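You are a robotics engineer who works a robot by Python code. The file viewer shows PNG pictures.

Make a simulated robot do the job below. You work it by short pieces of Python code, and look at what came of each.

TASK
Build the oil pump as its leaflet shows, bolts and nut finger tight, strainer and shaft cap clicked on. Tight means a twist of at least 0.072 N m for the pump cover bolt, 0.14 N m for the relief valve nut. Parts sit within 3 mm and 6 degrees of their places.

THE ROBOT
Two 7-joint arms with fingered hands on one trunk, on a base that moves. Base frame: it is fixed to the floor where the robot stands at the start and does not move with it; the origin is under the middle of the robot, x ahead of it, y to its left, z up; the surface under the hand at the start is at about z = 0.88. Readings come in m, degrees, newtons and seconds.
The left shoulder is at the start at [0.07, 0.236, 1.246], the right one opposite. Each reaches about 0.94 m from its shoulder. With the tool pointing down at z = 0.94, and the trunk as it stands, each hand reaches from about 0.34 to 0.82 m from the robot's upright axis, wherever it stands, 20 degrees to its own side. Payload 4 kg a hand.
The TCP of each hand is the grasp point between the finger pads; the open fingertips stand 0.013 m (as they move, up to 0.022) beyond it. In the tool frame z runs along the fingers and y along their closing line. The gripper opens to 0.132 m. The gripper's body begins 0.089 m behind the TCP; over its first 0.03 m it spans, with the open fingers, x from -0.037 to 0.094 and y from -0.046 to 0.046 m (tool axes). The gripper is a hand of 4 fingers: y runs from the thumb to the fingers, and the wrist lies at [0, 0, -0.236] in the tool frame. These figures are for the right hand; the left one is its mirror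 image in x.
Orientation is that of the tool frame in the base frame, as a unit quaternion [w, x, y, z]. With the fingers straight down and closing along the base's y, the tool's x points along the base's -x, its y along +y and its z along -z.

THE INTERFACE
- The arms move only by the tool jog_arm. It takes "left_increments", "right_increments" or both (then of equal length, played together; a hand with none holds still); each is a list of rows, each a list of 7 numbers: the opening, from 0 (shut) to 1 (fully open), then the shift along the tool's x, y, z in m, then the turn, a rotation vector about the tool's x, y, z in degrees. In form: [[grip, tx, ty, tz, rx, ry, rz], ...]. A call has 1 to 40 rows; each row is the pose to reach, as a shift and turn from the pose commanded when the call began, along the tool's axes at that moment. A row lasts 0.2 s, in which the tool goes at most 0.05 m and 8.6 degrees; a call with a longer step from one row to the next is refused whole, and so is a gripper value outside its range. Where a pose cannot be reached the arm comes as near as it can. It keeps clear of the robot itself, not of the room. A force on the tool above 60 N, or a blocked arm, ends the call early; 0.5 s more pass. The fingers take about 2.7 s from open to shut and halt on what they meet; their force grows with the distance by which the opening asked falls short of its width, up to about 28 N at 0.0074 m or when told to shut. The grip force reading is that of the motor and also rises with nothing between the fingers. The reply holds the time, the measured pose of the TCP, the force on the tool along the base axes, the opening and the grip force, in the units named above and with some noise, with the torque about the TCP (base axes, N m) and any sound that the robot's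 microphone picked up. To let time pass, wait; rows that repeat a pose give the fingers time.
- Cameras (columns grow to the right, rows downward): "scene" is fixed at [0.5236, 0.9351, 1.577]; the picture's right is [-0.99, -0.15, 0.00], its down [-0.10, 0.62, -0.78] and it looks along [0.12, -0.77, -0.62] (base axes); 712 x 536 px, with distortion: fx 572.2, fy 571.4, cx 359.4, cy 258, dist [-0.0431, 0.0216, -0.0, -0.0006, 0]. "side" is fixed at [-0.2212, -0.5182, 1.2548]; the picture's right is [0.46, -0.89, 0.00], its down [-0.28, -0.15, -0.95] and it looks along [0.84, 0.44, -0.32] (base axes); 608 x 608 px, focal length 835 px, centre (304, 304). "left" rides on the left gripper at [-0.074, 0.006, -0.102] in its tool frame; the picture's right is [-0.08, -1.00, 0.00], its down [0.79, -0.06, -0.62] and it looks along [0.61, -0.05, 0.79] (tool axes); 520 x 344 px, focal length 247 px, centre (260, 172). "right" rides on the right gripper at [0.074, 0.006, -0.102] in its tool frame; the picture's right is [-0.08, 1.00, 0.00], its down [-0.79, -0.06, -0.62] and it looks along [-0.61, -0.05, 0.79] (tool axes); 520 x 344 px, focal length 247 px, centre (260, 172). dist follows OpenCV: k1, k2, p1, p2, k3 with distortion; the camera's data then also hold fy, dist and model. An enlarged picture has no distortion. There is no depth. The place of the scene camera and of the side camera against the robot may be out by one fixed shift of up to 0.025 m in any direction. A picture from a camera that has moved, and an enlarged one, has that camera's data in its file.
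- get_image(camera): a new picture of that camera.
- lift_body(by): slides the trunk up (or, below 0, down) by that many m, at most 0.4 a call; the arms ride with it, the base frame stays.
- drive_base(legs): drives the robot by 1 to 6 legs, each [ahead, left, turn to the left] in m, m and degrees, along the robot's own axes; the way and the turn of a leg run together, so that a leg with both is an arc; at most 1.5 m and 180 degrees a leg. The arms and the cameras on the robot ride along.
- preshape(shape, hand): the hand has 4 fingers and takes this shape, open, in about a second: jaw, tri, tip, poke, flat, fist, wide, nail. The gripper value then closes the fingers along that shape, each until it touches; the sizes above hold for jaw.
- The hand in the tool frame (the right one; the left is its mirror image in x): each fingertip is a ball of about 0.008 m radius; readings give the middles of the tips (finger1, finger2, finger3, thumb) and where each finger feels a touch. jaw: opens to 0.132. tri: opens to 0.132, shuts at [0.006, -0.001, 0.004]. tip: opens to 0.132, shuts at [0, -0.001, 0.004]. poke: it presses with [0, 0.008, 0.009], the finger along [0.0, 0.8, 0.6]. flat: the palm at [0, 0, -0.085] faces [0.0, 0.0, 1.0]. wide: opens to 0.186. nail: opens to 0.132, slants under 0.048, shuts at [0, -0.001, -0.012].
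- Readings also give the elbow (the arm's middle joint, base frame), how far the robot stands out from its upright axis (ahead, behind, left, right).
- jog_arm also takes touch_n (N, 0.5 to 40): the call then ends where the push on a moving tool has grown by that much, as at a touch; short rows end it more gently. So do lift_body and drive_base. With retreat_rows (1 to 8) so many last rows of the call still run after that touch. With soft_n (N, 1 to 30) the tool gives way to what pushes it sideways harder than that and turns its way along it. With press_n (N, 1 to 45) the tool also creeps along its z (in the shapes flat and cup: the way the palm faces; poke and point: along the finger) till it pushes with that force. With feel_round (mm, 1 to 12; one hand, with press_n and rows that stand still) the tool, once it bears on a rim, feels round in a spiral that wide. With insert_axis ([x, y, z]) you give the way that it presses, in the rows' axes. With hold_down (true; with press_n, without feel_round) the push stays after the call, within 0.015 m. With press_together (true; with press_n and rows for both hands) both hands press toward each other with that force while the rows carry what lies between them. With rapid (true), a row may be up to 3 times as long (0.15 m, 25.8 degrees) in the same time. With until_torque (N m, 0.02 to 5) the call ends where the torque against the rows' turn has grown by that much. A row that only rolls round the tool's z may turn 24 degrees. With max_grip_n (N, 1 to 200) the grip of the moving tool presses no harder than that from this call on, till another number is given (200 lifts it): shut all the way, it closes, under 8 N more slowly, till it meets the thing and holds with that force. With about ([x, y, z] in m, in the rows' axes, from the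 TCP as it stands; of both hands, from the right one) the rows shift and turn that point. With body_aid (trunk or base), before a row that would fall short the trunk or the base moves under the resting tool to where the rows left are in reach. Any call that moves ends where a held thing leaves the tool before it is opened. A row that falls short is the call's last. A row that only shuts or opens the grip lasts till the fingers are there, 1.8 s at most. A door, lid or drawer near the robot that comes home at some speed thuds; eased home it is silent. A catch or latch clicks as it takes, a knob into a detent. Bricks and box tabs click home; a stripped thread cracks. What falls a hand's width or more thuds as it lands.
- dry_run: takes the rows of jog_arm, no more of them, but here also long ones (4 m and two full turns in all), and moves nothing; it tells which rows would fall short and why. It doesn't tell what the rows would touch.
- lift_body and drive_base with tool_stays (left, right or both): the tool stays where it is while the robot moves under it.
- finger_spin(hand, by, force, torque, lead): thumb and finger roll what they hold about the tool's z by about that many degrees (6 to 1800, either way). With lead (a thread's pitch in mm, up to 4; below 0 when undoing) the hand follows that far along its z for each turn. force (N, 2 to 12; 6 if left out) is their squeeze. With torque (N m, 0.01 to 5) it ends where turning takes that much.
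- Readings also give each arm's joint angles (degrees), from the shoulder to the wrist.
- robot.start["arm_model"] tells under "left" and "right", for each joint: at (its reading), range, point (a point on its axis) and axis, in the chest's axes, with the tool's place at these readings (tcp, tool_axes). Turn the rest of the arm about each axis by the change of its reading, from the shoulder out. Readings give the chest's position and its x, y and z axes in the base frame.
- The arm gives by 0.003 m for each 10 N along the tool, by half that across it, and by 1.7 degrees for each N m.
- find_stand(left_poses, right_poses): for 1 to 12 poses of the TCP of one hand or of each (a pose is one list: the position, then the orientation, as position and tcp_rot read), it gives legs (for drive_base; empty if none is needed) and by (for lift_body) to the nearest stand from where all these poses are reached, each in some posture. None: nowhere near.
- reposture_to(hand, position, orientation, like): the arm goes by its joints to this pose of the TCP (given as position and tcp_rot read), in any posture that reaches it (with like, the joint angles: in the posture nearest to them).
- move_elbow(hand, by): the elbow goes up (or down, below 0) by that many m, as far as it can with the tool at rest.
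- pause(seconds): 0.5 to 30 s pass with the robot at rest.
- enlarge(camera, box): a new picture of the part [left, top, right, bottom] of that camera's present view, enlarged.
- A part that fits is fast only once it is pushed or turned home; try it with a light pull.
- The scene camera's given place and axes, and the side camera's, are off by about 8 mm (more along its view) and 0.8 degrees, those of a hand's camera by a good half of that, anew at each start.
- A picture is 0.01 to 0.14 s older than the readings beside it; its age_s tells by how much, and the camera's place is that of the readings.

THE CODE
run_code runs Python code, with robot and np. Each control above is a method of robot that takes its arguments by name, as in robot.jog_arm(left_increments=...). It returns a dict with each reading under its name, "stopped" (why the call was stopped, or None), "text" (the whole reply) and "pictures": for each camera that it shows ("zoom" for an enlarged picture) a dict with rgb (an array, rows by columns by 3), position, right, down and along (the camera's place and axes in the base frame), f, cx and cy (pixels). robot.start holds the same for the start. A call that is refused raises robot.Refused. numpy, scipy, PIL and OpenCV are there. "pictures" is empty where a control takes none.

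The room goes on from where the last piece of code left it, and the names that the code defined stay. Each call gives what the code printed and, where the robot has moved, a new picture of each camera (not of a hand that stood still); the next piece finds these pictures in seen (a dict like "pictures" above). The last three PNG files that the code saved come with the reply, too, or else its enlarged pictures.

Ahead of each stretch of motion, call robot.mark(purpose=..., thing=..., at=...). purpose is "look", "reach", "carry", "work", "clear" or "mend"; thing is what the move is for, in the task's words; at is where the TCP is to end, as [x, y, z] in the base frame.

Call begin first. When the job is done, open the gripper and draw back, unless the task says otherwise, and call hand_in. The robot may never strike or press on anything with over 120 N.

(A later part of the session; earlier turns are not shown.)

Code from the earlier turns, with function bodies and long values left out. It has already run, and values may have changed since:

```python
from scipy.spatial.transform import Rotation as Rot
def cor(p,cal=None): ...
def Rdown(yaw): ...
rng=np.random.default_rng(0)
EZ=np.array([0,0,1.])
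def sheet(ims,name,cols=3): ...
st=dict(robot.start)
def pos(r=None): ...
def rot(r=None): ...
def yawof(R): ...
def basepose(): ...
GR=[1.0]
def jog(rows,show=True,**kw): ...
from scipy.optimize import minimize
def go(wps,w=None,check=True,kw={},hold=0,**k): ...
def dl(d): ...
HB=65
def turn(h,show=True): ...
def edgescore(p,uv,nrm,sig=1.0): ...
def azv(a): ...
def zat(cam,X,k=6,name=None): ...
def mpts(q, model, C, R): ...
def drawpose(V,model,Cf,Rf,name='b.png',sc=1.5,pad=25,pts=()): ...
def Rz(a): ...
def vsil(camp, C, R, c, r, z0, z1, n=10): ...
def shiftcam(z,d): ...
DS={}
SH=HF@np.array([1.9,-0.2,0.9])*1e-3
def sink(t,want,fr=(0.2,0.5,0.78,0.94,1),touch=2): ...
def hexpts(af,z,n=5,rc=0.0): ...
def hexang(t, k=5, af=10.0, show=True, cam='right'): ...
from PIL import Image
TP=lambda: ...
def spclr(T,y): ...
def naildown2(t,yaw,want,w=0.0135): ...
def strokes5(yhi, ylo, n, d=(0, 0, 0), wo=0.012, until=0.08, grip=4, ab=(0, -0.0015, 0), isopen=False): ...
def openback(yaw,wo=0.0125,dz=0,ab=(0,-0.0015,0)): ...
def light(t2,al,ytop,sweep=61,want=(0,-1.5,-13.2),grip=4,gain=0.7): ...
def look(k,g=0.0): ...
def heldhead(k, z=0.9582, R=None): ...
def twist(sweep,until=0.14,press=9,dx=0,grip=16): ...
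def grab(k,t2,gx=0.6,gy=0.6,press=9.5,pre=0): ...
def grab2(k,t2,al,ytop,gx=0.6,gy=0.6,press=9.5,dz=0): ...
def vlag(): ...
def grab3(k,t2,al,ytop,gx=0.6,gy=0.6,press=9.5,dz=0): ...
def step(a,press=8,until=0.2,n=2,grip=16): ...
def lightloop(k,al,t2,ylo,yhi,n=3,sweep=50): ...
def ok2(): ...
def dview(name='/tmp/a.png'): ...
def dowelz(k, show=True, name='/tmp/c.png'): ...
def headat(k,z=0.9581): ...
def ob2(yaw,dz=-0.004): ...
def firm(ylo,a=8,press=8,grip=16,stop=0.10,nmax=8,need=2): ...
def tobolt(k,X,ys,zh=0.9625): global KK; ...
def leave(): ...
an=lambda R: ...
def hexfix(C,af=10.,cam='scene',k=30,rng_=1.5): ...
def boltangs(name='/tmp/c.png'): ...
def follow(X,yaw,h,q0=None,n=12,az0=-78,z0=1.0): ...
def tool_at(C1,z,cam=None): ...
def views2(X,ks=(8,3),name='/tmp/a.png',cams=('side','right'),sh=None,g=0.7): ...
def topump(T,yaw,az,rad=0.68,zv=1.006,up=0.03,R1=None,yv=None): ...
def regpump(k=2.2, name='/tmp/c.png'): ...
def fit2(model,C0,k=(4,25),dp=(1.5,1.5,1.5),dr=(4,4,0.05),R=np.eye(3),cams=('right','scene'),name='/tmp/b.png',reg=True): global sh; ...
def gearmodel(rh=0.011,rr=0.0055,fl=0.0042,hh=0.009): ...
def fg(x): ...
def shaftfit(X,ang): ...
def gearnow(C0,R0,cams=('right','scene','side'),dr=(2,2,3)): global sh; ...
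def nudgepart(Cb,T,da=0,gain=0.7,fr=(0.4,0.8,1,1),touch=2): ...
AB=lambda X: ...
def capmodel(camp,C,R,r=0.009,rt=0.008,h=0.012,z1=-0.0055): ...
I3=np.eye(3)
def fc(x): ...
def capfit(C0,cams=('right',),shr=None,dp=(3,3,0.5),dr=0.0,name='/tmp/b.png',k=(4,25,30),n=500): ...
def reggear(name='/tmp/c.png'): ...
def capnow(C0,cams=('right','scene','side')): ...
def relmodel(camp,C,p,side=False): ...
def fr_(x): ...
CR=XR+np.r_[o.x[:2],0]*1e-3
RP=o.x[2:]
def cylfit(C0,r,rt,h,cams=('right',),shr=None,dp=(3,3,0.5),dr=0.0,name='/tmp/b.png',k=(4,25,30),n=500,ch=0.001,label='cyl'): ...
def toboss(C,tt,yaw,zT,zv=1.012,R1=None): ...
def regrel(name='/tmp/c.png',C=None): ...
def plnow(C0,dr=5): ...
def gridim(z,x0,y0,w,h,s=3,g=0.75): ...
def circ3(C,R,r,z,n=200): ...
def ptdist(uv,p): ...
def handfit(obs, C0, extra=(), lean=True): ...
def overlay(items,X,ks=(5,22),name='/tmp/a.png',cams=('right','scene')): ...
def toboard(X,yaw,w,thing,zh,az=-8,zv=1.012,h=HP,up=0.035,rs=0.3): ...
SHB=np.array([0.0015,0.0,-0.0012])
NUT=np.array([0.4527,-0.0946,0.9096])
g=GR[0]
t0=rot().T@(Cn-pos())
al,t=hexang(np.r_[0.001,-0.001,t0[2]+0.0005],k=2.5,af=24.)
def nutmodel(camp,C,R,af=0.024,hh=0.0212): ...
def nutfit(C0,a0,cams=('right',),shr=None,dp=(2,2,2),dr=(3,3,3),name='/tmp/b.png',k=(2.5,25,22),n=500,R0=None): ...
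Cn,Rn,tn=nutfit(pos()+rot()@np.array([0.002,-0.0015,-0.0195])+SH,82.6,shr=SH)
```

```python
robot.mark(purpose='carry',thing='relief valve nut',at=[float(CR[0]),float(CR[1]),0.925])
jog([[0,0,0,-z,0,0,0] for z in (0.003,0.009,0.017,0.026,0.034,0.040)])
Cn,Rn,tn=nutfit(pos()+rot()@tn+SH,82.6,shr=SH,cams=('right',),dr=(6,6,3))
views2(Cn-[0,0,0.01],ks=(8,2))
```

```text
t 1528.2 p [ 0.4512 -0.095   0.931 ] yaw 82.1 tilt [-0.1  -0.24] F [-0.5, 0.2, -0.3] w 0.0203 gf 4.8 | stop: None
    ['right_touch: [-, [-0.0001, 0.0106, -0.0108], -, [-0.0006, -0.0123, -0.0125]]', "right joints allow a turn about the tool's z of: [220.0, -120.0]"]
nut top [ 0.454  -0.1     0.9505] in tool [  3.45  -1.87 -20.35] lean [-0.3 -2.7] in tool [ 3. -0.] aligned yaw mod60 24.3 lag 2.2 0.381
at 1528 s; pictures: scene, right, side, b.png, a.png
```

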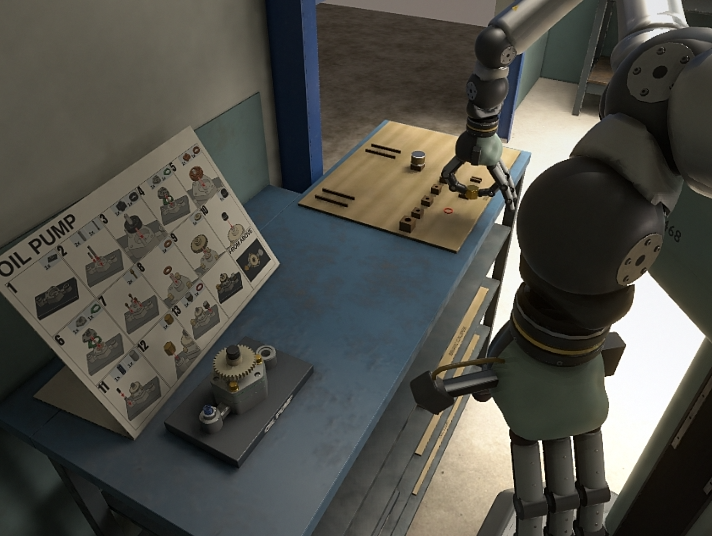

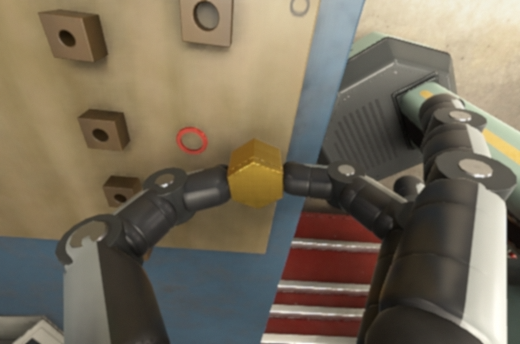

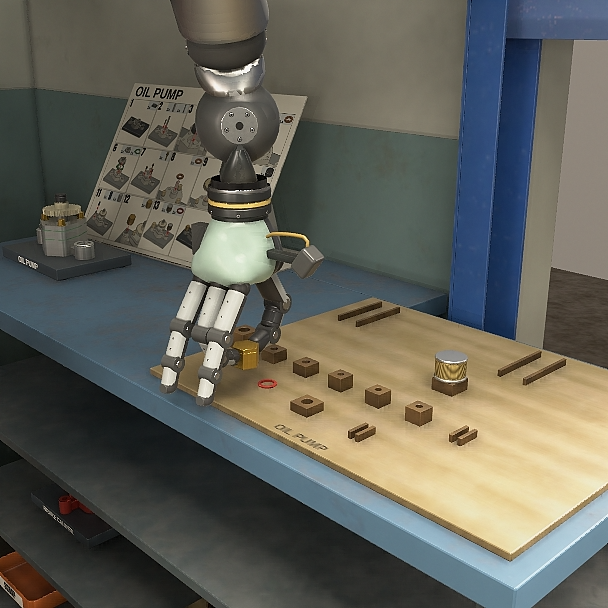

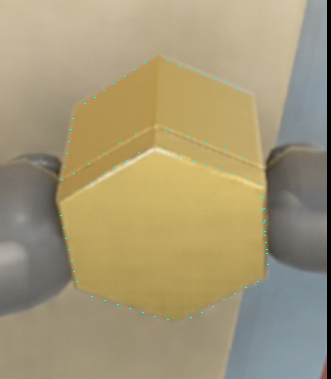

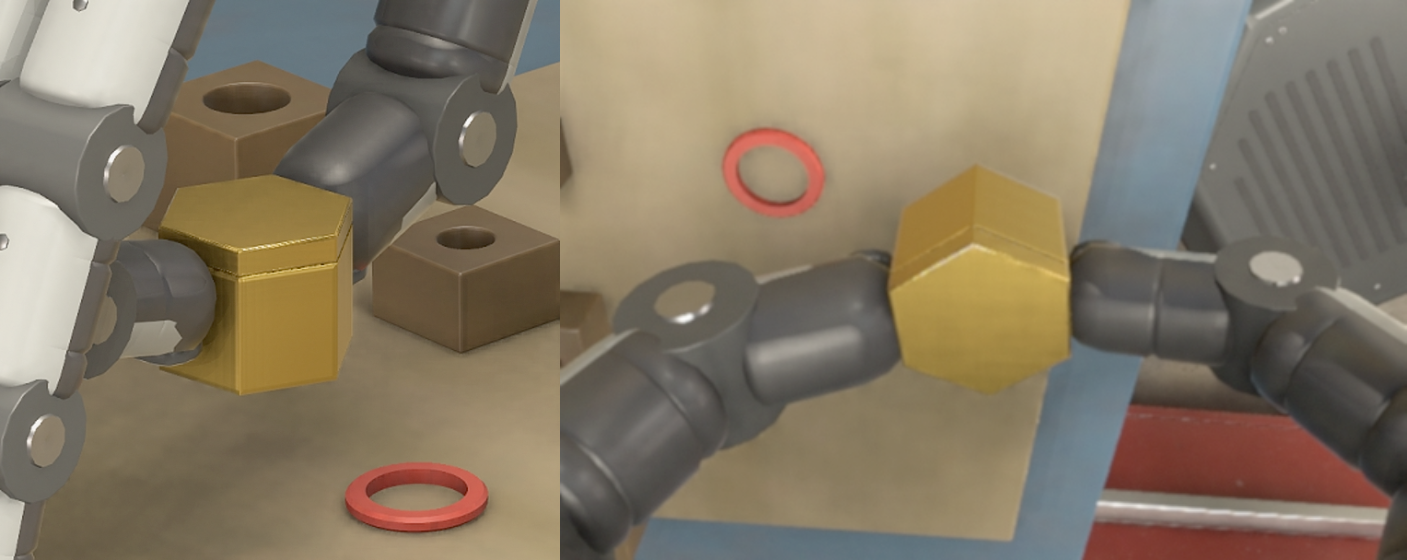

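```python
b=basepose();p0=pos();via=np.r_[b[:2]+azv(-46)[:2]*0.66,1.018];yw=98
go([p0+[0,0,0.03],via],yaw=yw-(HB-b[2]),R1=Rdown(yw-(HB-b[2])),rspan=(0.1,1),acc=0.008,rnd=0.025)
turn(HB);print(basepose())
tn0=np.array([0.003,-0.0018,-0.0203])
toboss(CR,tn0,yw,0.954,zv=1.018)
sh=regrel()
Cn,Rn,tn=nutfit(pos()+rot()@tn0+sh,yawof(rot()),shr=sh,cams=('right','scene'),dr=(6,6,3))
print((Cn-CR)*1e3)
```

```text
t 1531.3 p [ 0.5516 -0.1363  1.0179] yaw 53.4 tilt [-0.    0.26] F [0.8, -1.2, -1.2] w 0.0203 gf 4.5 | stop: None
    ['right_touch: [-, [-0.0001, 0.011, -0.0108], -, [-0.0005, -0.0133, -0.013]]', "right joints allow a turn about the tool's z of: [200.0, -160.0]"]
t 1533.7 p [0.7527 0.3276 1.0169] yaw 98.0 tilt [0.06 0.25] F [-0.2, 0.0, 0.1] w 0.0202 gf 4.9 | stop: None
    ['right_touch: [-, [-0.0007, 0.0111, -0.0099], -, [-0.0008, -0.0129, -0.0124]]']
[ 0.0916  0.3371 65.    ]
t 1537.3 p [0.8054 0.5163 0.9555] yaw 97.9 tilt [-0.03  0.48] F [0.3, 0.4, -0.7] w 0.0204 gf 4.8 | stop: None
    ['right_touch: [-, [0.0009, 0.0108, -0.0109], -, [0.0001, -0.0142, -0.0131]]', "right joints allow a turn about the tool's z of: [190.0, -180.0]"]
shift [ 1.12 -1.01 -1.6 ] 0.417
nut top [0.8085 0.5116 0.9741] in tool [  3.8   -1.42 -20.25] lean [-0.7 -2.2] in tool [1.6 0.9] aligned yaw mod60 38.0 lag 0.1 0.815
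[ 2.5612  2.0429 41.9165]
at 1537 s; pictures: scene, right, left, side, c.png, b.png
```

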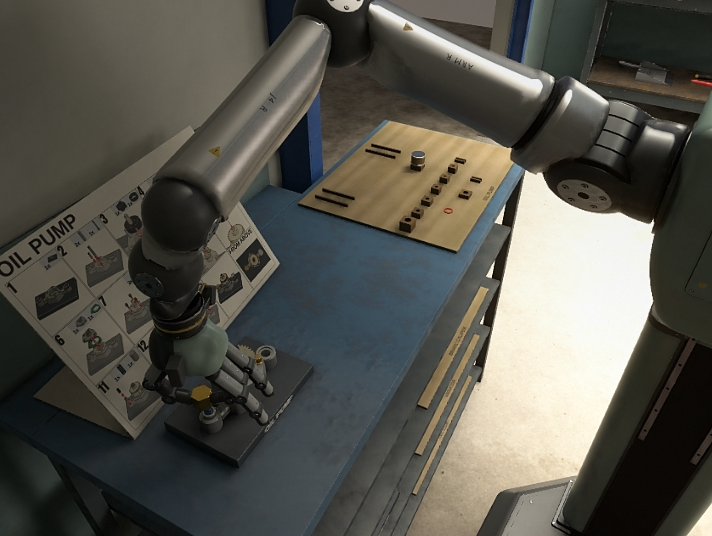

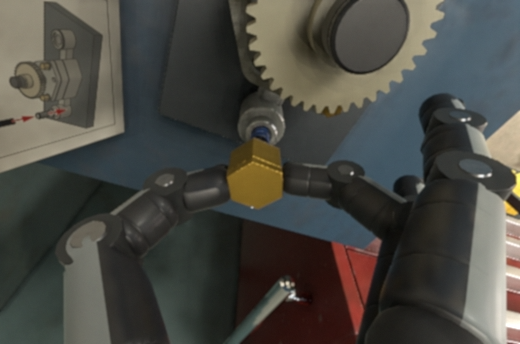

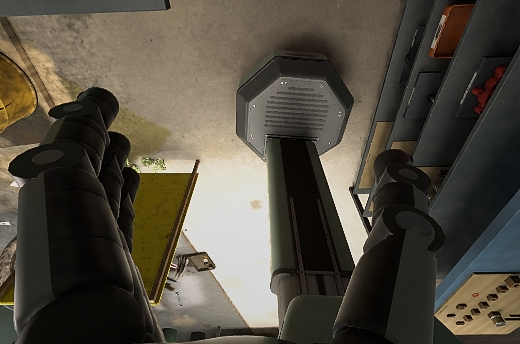

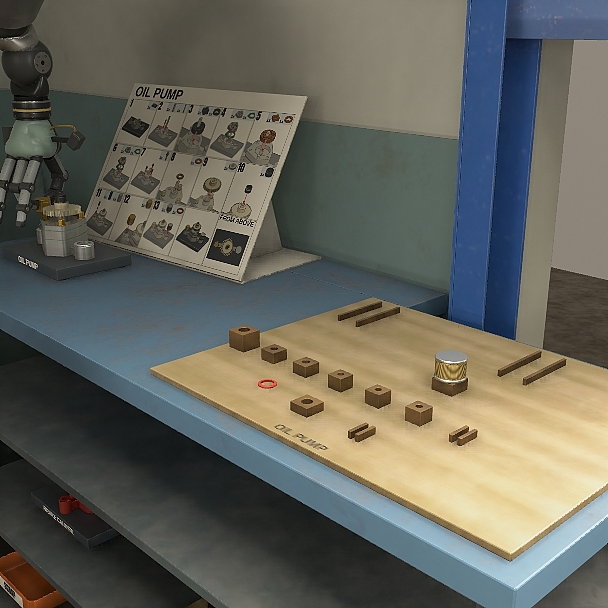

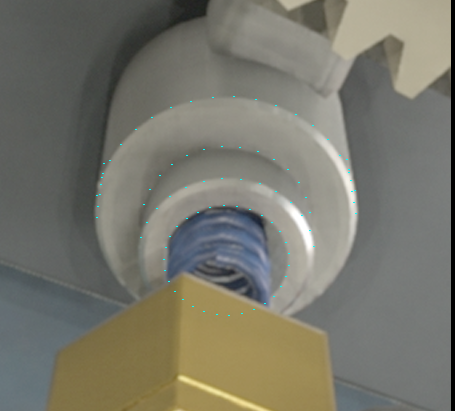

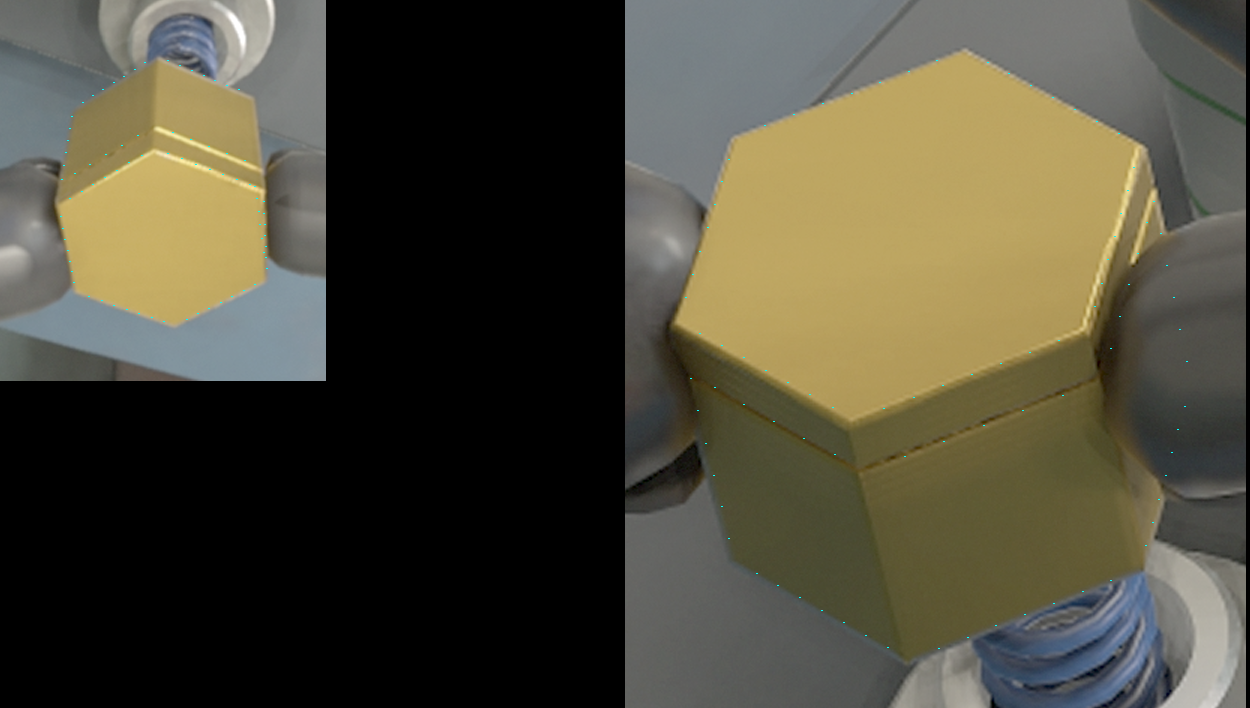

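```python
def nutmove(Cn,Rn,zb,gain=0.75,lg=0.8,fr=(0.35,0.7,0.92,1,1),touch=2,da=0):
    Cb=Cn-Rn[:,2]*0.0212;d=np.r_[CR[:2],zb]-Cb;d[:2]*=gain;rv=np.degrees(np.cross(Rn[:,2],EZ))*lg;rv=rot().T@rv
    ab_=rot().T@(Cb-sh-pos())
    rows=[[GR[0]]+dl(np.r_[d[:2]*min(1,f*1.6),d[2]*f])+[float(v) for v in rv*min(1,f*1.6)+[0,0,da*f]] for f in fr]
    print('move',(d*1e3).round(1),rv.round(1))
    return jog(rows,about=[float(v) for v in ab_],**(dict(touch_n=touch) if touch else {}))
def nutnow(reg=True):
    global sh,Cn,Rn,tn
    if reg: sh=regrel()
    Cn,Rn,tn=nutfit(pos()+rot()@tn+sh,yawof(rot()),shr=sh,cams=('right','scene'),dr=(5,5,4))
    print('bottom off',((Cn-Rn[:,2]*0.0212-CR)*1e3).round(2))
nutmove(Cn,Rn,0.9375)
nutnow()
```

```text
move [ -2.1  -2.1 -15.4] [-0.8  1.7  0. ]
t 1538.5 p [0.8015 0.5119 0.9393] yaw 97.9 tilt [-0.54 -1.66] F [0.6, 0.3, 0.1] w 0.0204 gf 4.6 | stop: None
    ['right_touch: [-, [-0.0004, 0.0115, -0.0109], -, [0.0002, -0.0123, -0.0133]]', "right joints allow a turn about the tool's z of: [190.0, -180.0]"]
shift [ 1.55  0.17 -0.61] 0.229
nut top [0.805  0.5089 0.9597] in tool [  3.94  -1.23 -20.94] lean [0.6 0. ] in tool [1.6 0.1] aligned yaw mod60 38.2 lag 0.3 0.74
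bottom off [-1.13 -0.57  6.31]
at 1539 s; pictures: scene, right, side, c.png, b.png
```

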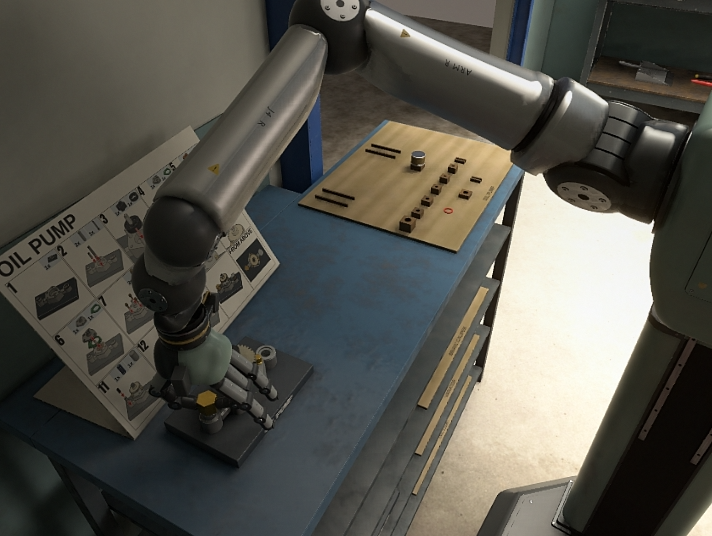

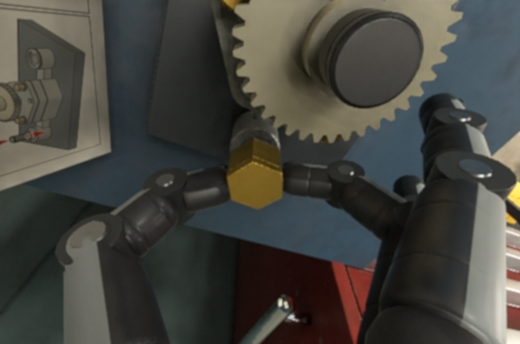

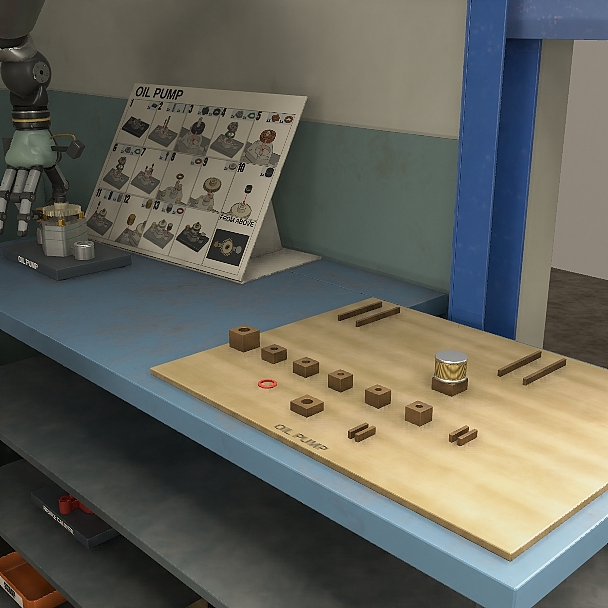

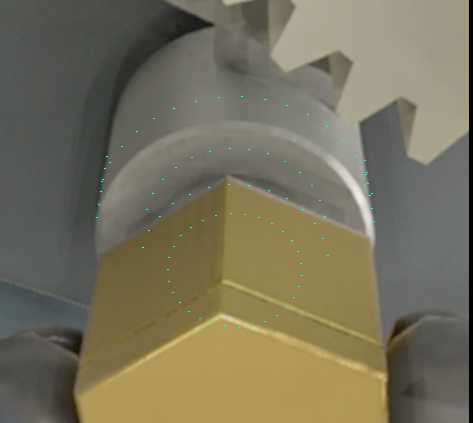

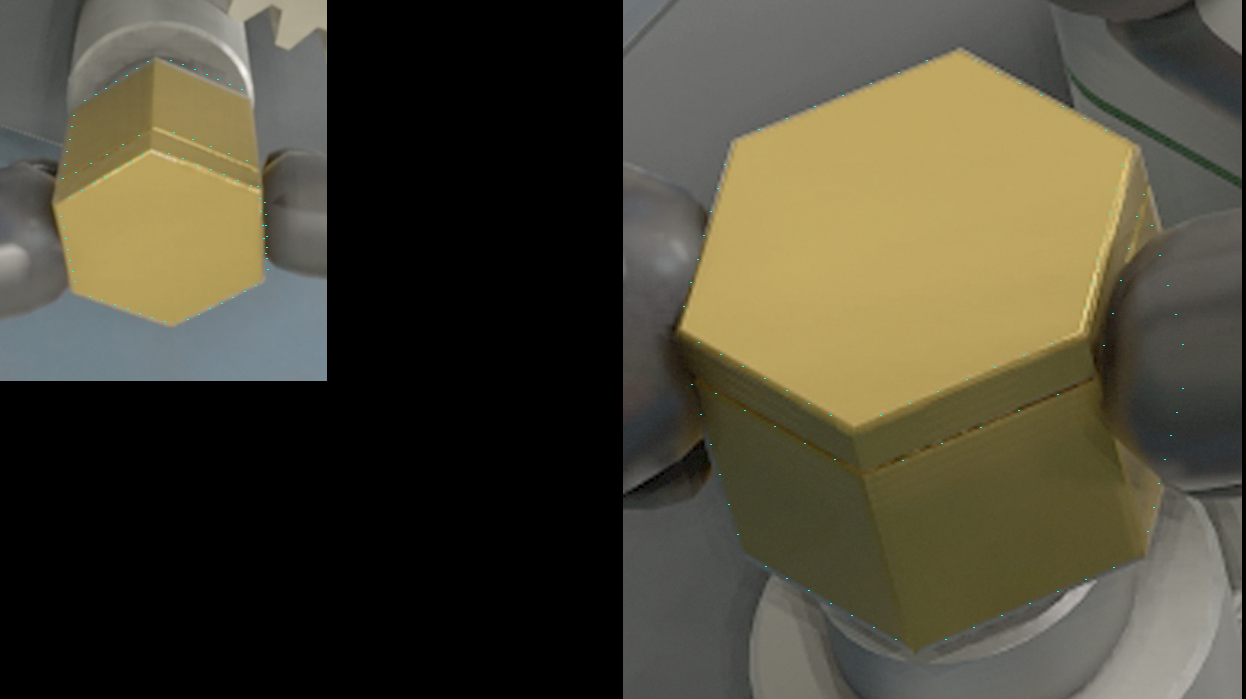

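```python
print(RP)
def regrim(zs=-1.5,name='/tmp/c.png',s0=(1.1,-1.0)):
    z=zat('right',CR-SHB-[0,0,0.008],3.5);q=cor(z);cp=np.array(q['position']);d=cp[:2]-CR[:2];a0=np.degrees(np.arctan2(d[1],d[0]))
    aa=np.linspace(a0-75,a0+75,30);X=np.array([azv(a)*0.0138+[0,0,-0.008] for a in aa]);T=np.array([azv(a+90) for a in aa])
    M=[(X,T,'all')]+vsil(cp,CR-SHB,I3,(0,0),0.014,-0.022,-0.010,6)
    f=lambda x,sig:-edgescore(z,*mpts(q,M,CR-np.r_[x,zs]*1e-3,I3),sig).mean()
    g=np.arange(-4,4.1,0.4);c=min(([s0[0]+i,s0[1]+j] for i in g for j in g),key=lambda x:f(np.array(x),2.0))
    o=minimize(f,np.array(c,float),args=(1.0,),method='Nelder-Mead',options=dict(initial_simplex=np.array(c)+np.vstack([np.zeros(2),0.3*np.eye(2)]),xatol=0.01))
    s_=np.r_[o.x,zs]*1e-3;drawpose({'right':z},M,CR-s_,I3,name,1.6,60);print('shift',(s_*1e3).round(2),round(-o.fun,3));return s_
sh=regrim()
nutnow(False)
```

```text
[ 6.3836  8.9814  7.9856 14.0016]
shift [ 1.62 -1.24 -1.5 ] 0.444
nut top [0.8054 0.5079 0.9584] in tool [  3.63  -1.57 -20.49] lean [-0.  -0.2] in tool [1.8 0.8] aligned yaw mod60 38.2 lag 0.3 0.813
bottom off [-0.53 -1.57  4.96]
at 1539 s; pictures: c.png, b.png
```

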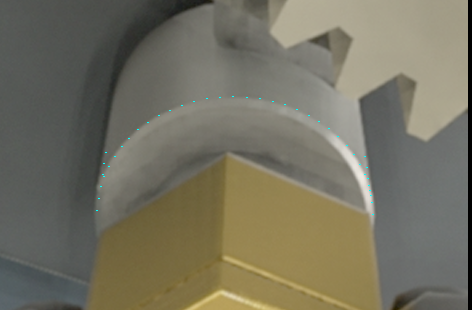

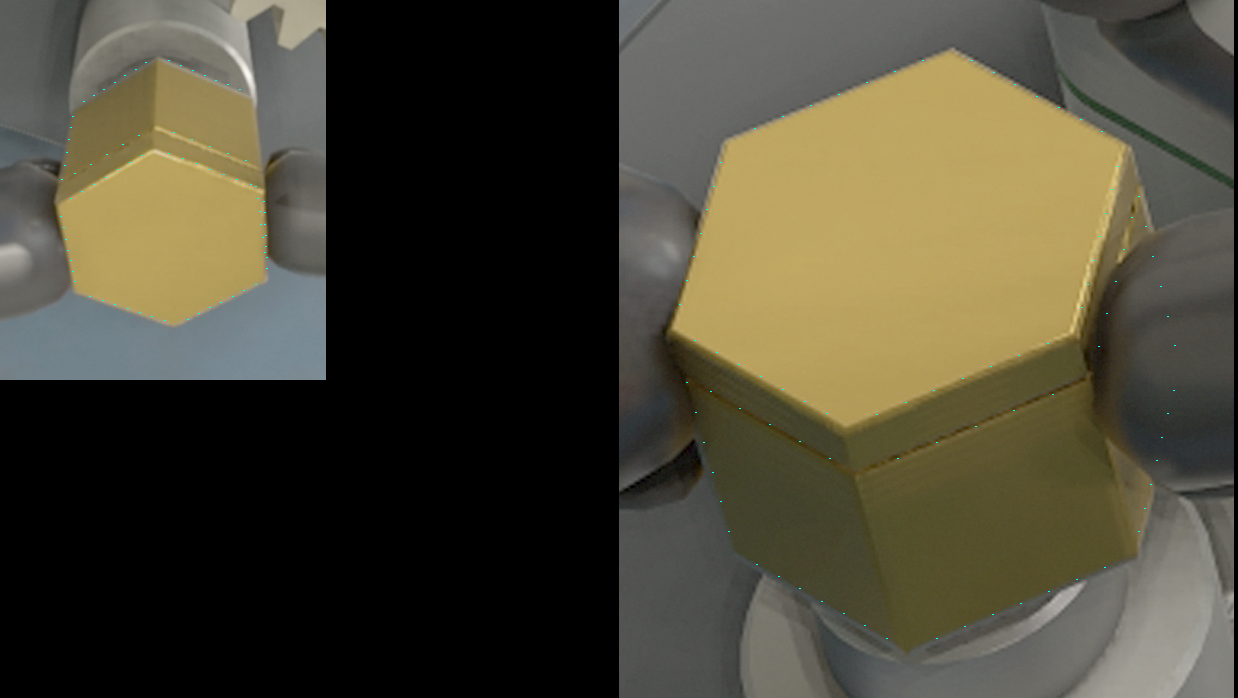

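```python
nutmove(Cn,Rn,0.9342,gain=0.55,lg=0,fr=(0.5,1,1))
sh=regrim(s0=sh[:2]*1e3);nutnow(False)
```

```text
move [ 0.3  0.9 -3. ] [0. 0. 0.]
t 1539.3 p [0.8016 0.512  0.9381] yaw 97.9 tilt [-0.37 -1.65] F [-0.1, 0.2, -0.4] w 0.0204 gf 4.9 | stop: None
    ['right_touch: [-, [-0.0002, 0.011, -0.0109], -, [0.0005, -0.0129, -0.0132]]', "right joints allow a turn about the tool's z of: [190.0, -180.0]"]
shift [ 1.74 -0.15 -1.5 ] 0.451
nut top [0.8055 0.5098 0.9565] in tool [  2.92  -1.67 -19.8 ] lean [ 0.1 -0.2] in tool [1.8 0.5] aligned yaw mod60 38.6 lag 0.8 0.808
bottom off [-0.43  0.3   3.05]
at 1539 s; pictures: scene, side, c.png, b.png
```

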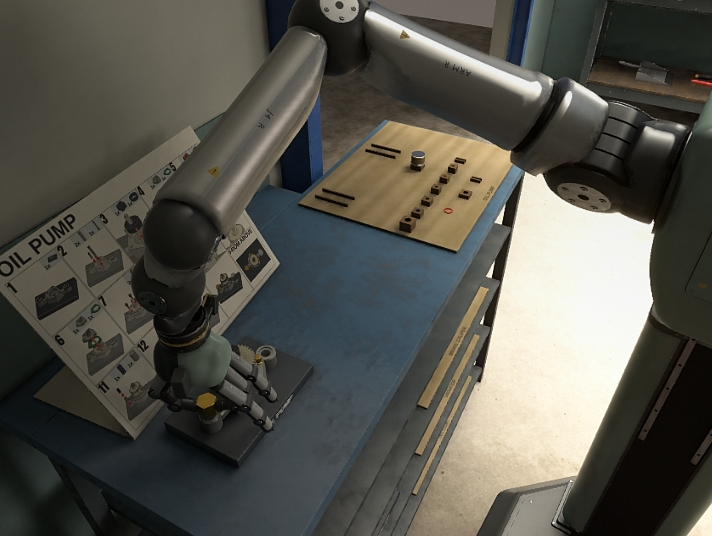

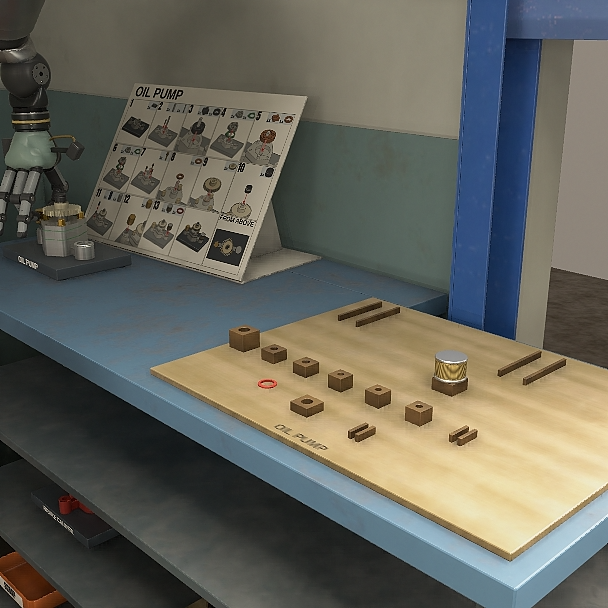

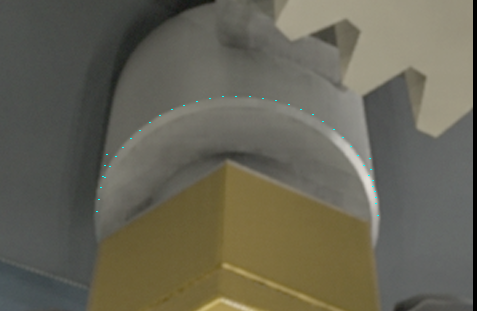

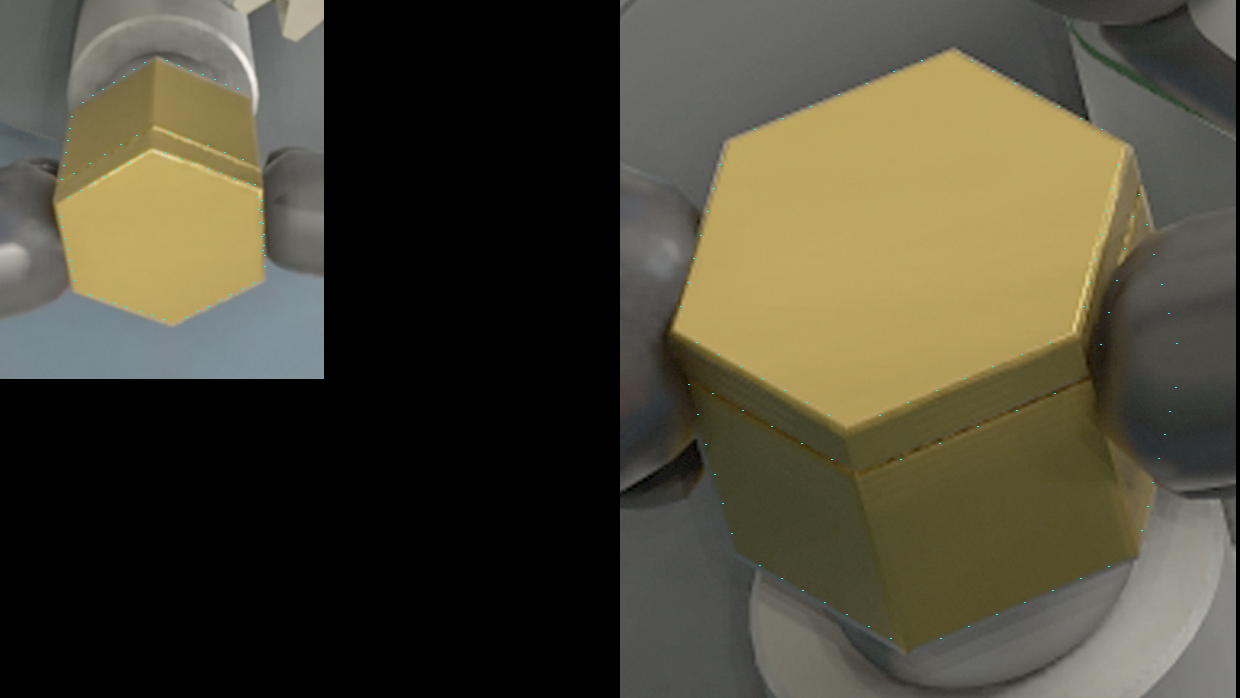

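```python
nutmove(Cn,Rn,0.9265,gain=0.4,lg=0,fr=(0.15,0.3,0.45,0.6,0.75,0.9,1),touch=2.5)
sh=regrim(s0=sh[:2]*1e3);nutnow(False)
```

```text
move [ 0.2 -0.1 -8.8] [0. 0. 0.]
t 1540.7 p [0.8009 0.5112 0.9338] yaw 97.9 tilt [-0.54 -1.66] F [1.9, 0.0, -0.2] w 0.0203 gf 5.1 | stop: stopped in row 4 (right hand): the force on the tool changed by as much as was asked; the commanded pose now lies on the row's line, as far along as the tool got
    ['right_touch: [-, [0.0003, 0.0113, -0.0107], -, [-0.0002, -0.0139, -0.0126]]', "right joints allow a turn about the tool's z of: [190.0, -180.0]", "stopped in row 4 (right hand): the force on the tool changed by as much as was asked; the commanded pose now lies on the row's line, as far along as the tool got"]
shift [ 1.65 -0.52 -1.5 ] 0.442
nut top [0.8057 0.5095 0.9514] in tool [  2.13  -2.73 -19.1 ] lean [-0.6  0.1] in tool [1.3 1.3] aligned yaw mod60 38.1 lag 0.2 0.774
bottom off [ 0.03 -0.07 -1.99]
at 1541 s; pictures: scene, right, side, c.png, b.png
```

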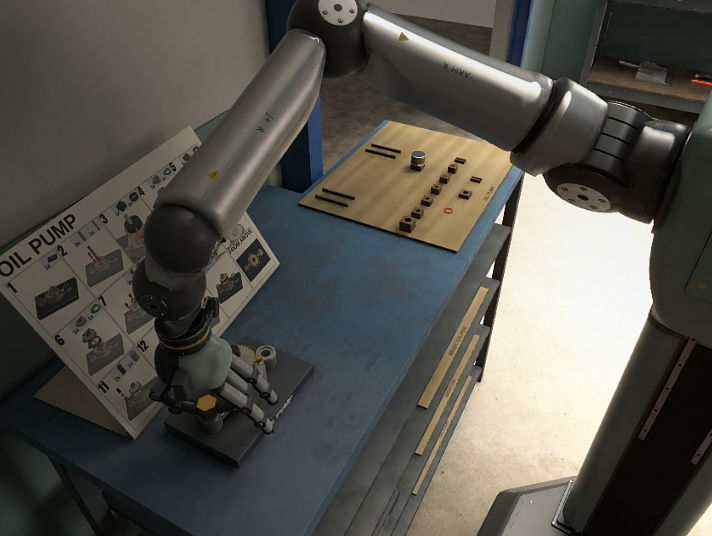

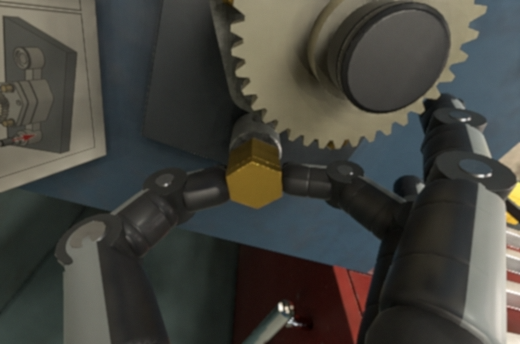

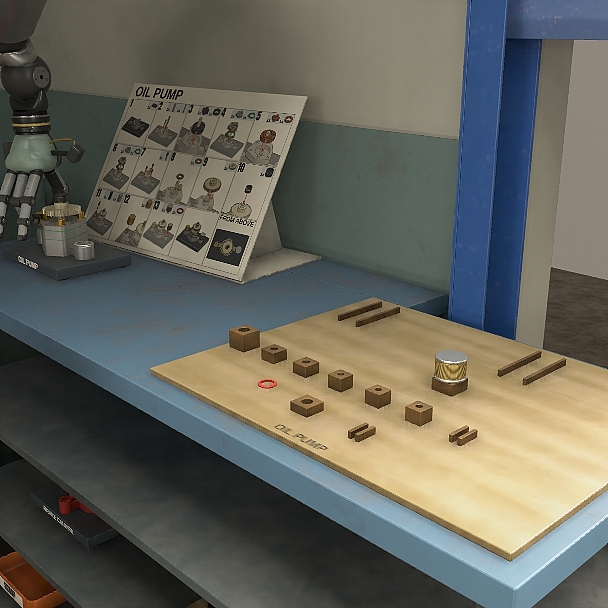

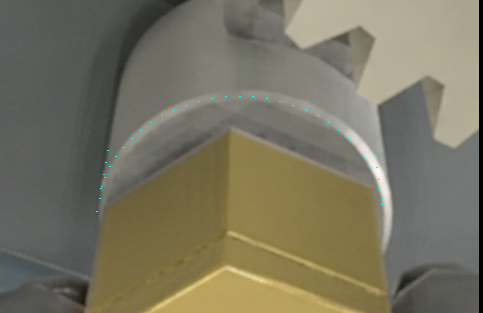

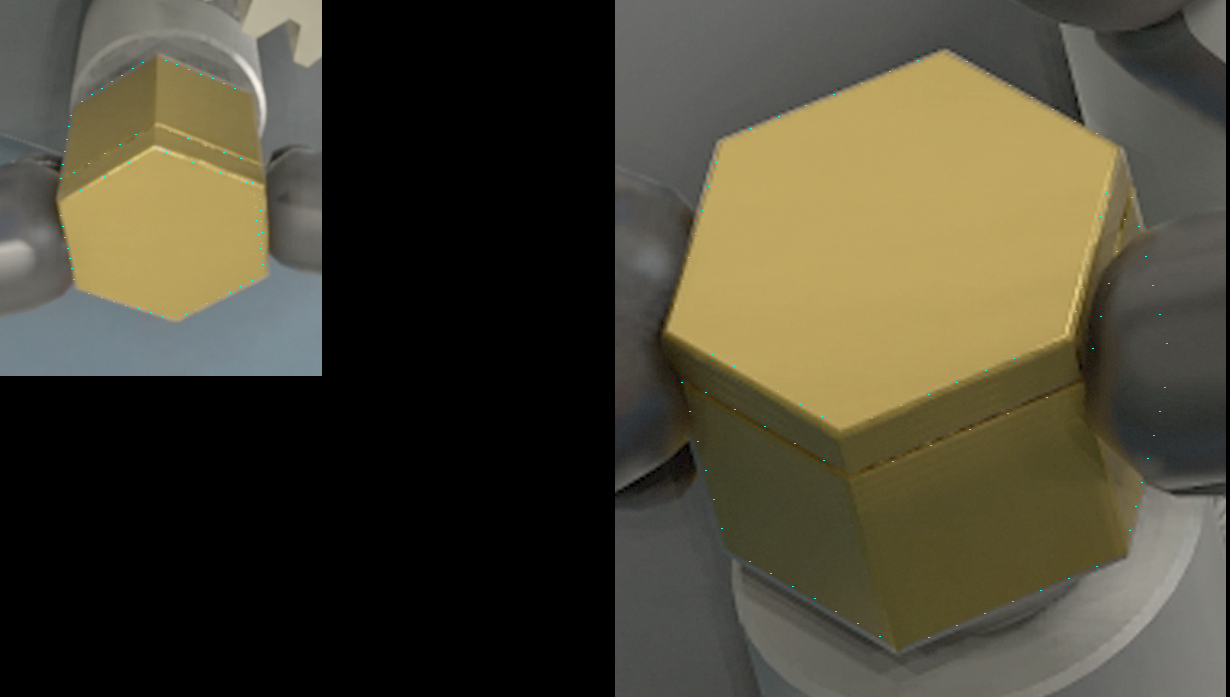

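```python
jog([[0]+dl([0.0005,0,-z])+[0,0,0] for z in (0.0008,0.0016,0.0024,0.0032,0.004,0.005,0.006)],touch_n=2.5)
sh=regrim(s0=sh[:2]*1e3);nutnow(False)
```

```text
t 1541.9 p [0.8009 0.5135 0.9325] yaw 97.9 tilt [-0.38 -1.49] F [1.3, -1.1, 1.2] w 0.0205 gf 5.1 | stop: stopped in row 4 (right hand): the force on the tool changed by as much as was asked; the commanded pose now lies on the row's line, as far along as the tool got
    ['right_touch: [-, [-0.0004, 0.0098, -0.012], -, [-0.0003, -0.0144, -0.0129]]', "right joints allow a turn about the tool's z of: [190.0, -180.0]", "stopped in row 4 (right hand): the force on the tool changed by as much as was asked; the commanded pose now lies on the row's line, as far along as the tool got"]
shift [ 2.13 -1.05 -1.5 ] 0.456
nut top [0.8057 0.5096 0.9515] in tool [  3.71  -2.07 -20.47] lean [-0.6  0. ] in tool [1.3 1.2] aligned yaw mod60 38.2 lag 0.3 0.818
bottom off [ 0.07  0.07 -1.87]
at 1542 s; pictures: scene, side, c.png, b.png
```

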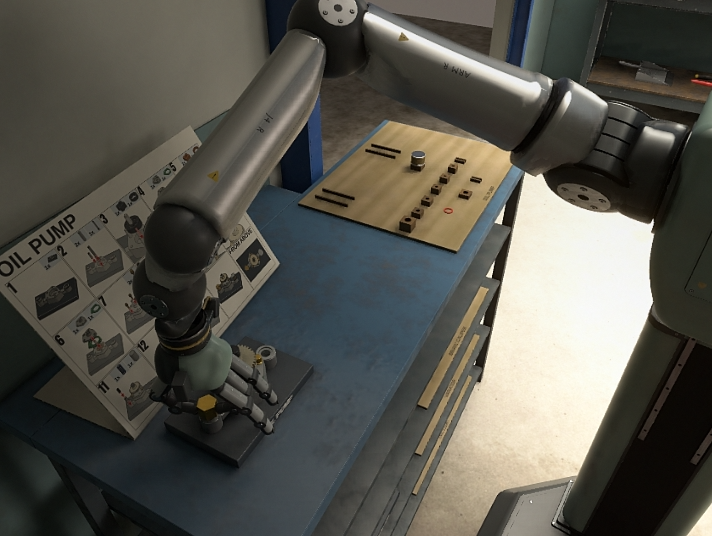

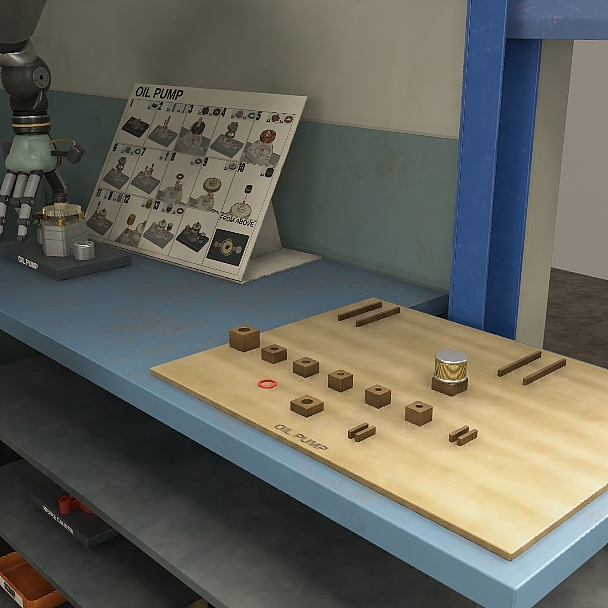

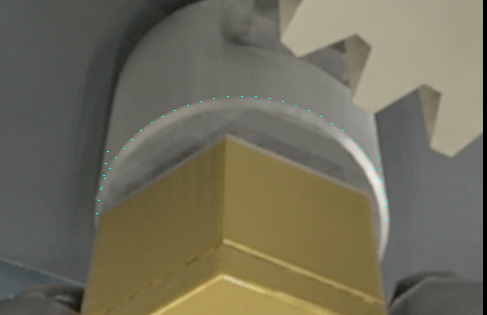

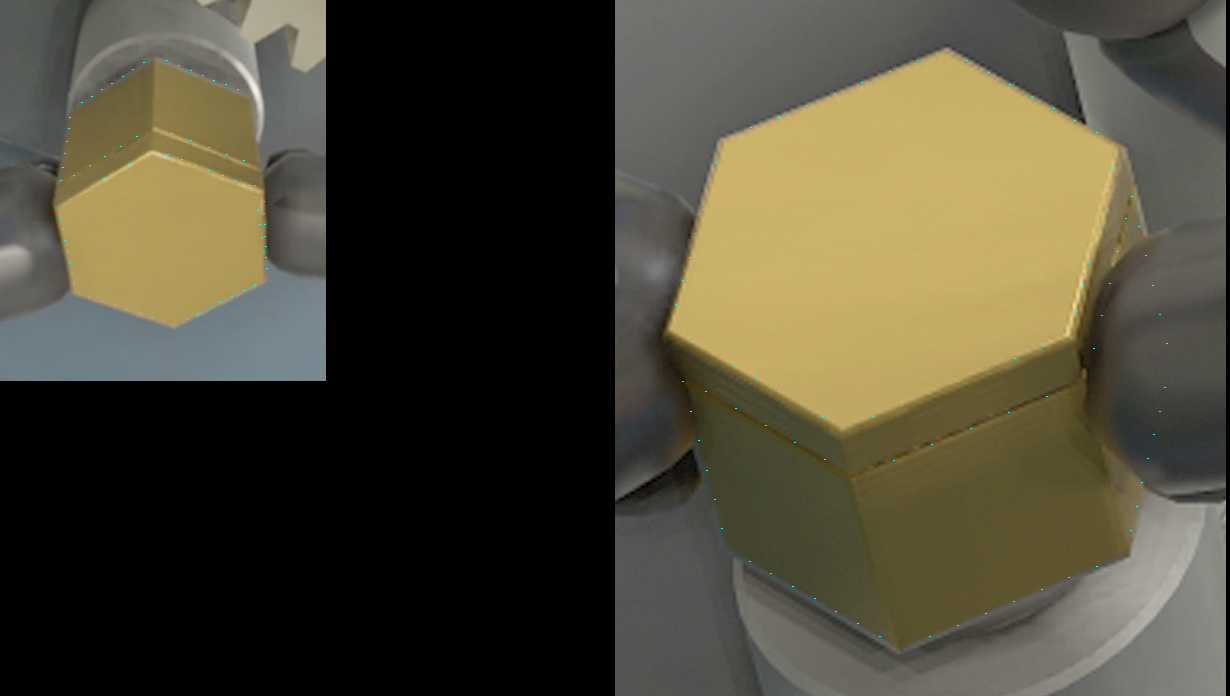

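```python
robot.mark(purpose='work',thing='relief valve nut',at=[float(CR[0]),float(CR[1]),0.925])
NL=[]
def vturn(deg,n,dz=0,g=0,dxy=(0,0),**kw):
    ax=rot().T@(-EZ);ab_=rot().T@(np.r_[CR[:2],pos()[2]+0.011]-sh*[1,1,0]-pos())
    rows=[[g]+dl(np.r_[np.array(dxy)*f,-dz*f])+[float(v) for v in ax*deg*f] for f in np.arange(1,n+1)/n]
    return jog(rows,about=[float(v) for v in ab_],**kw)
vturn(54,7,dz=0.0004,dxy=(0.0002,-0.0002),touch_n=5)
print(st['right_ft_torque'])
sh=regrim(s0=sh[:2]*1e3);nutnow(False)
```

```text
t 1543.7 p [0.8048 0.5145 0.9317] yaw 43.9 tilt [-1.87 -0.88] F [0.2, -1.9, 1.3] w 0.0203 gf 4.7 | stop: None
    ['right_touch: [-, [-0.0011, 0.0106, -0.0112], -, [0.0005, -0.0135, -0.0128]]', "right joints allow a turn about the tool's z of: [140.0, -230.0]"]
[0.01, -0.02, 0.04]
shift [ 2.82 -0.22 -1.5 ] 0.416
nut top [0.806  0.5096 0.9511] in tool [  5.12  -2.02 -20.77] lean [-2.7  0.3] in tool [3.7 2.7] aligned yaw mod60 50.5 lag 6.5 0.635
bottom off [ 1.12 -0.01 -2.28]
at 1544 s; pictures: scene, right, side, c.png, b.png
```

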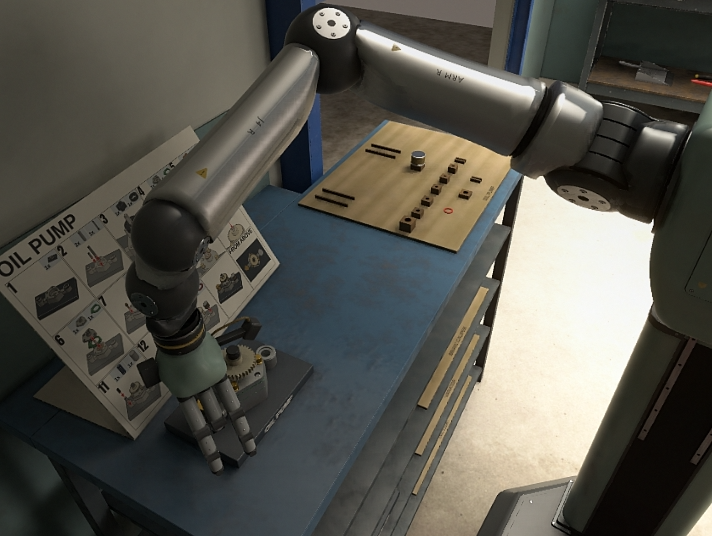

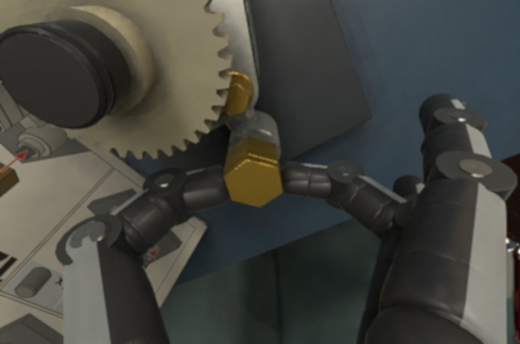

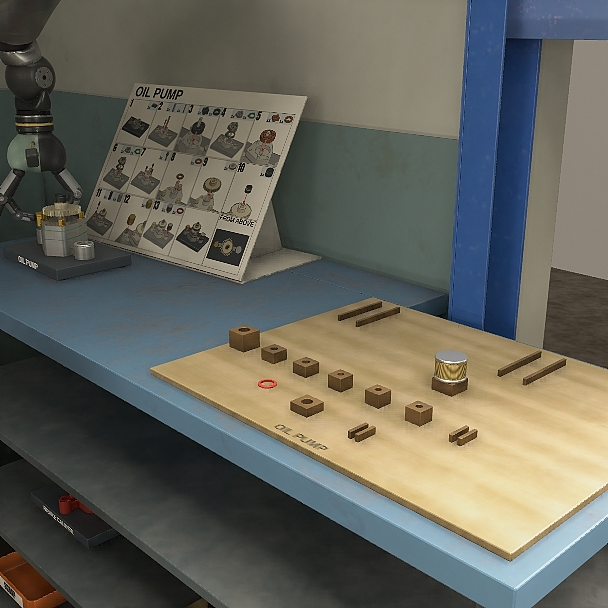

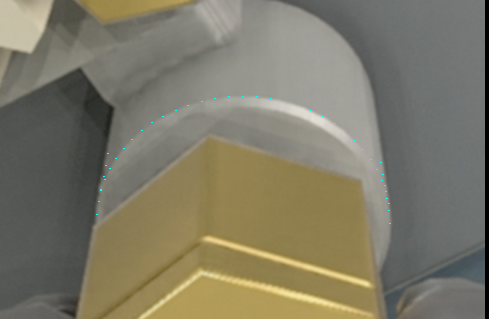

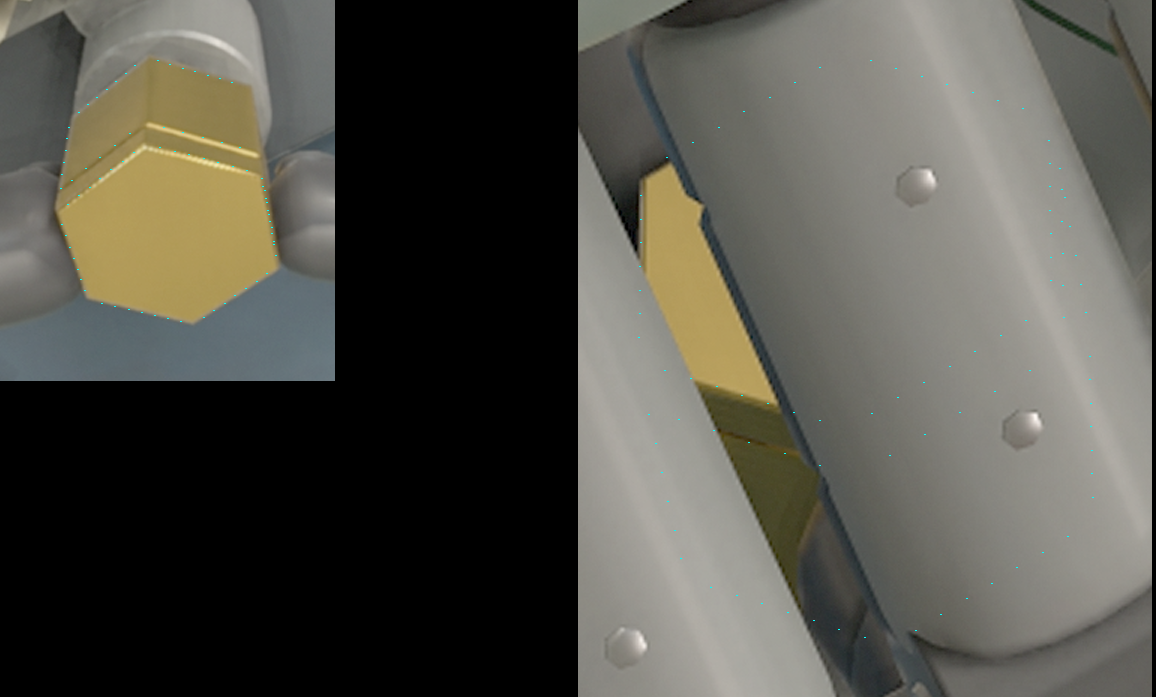

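```python
WO=0.032/0.132
sh=np.array([0.0022,-0.0006,-0.0015])
def nutT(yaw,z=0.9285,tt=(0.0003,-0.001)): return np.r_[(CR-sh-Rdown(yaw)@np.r_[tt,0])[:2],z]
jog([[WO,0,0,0,0,0,0]],show=False)
go([nutT(72)],yaw=102,R1=Rdown(102),rspan=(0,1),hold=1,check=False,kw=dict(touch_n=4))
sh=regrim(s0=sh[:2]*1e3);nutnow(False);print(TP())
```

```text
t 1548.7 p [0.8007 0.5078 0.9276] yaw 101.9 tilt [0.56 0.14] F [0.5, -0.9, -0.2] w 0.032 gf 0.0 | stop: None
    ["right joints allow a turn about the tool's z of: [200.0, -180.0]"]
shift [ 2.5  -0.89 -1.5 ] 0.424
nut top [0.8083 0.5038 0.9463] in tool [  4.12  -4.51 -20.18] lean [ 7.6 -5.1] in tool [ 6.5 -7. ] aligned yaw mod60 47.6 lag 5.8 0.413
bottom off [-0.46 -3.88 -6.81]
[[0.5, 23.7, -10.4], [0.2, -26.1, -12.3]]
at 1549 s; pictures: scene, right, side, c.png, b.png
```

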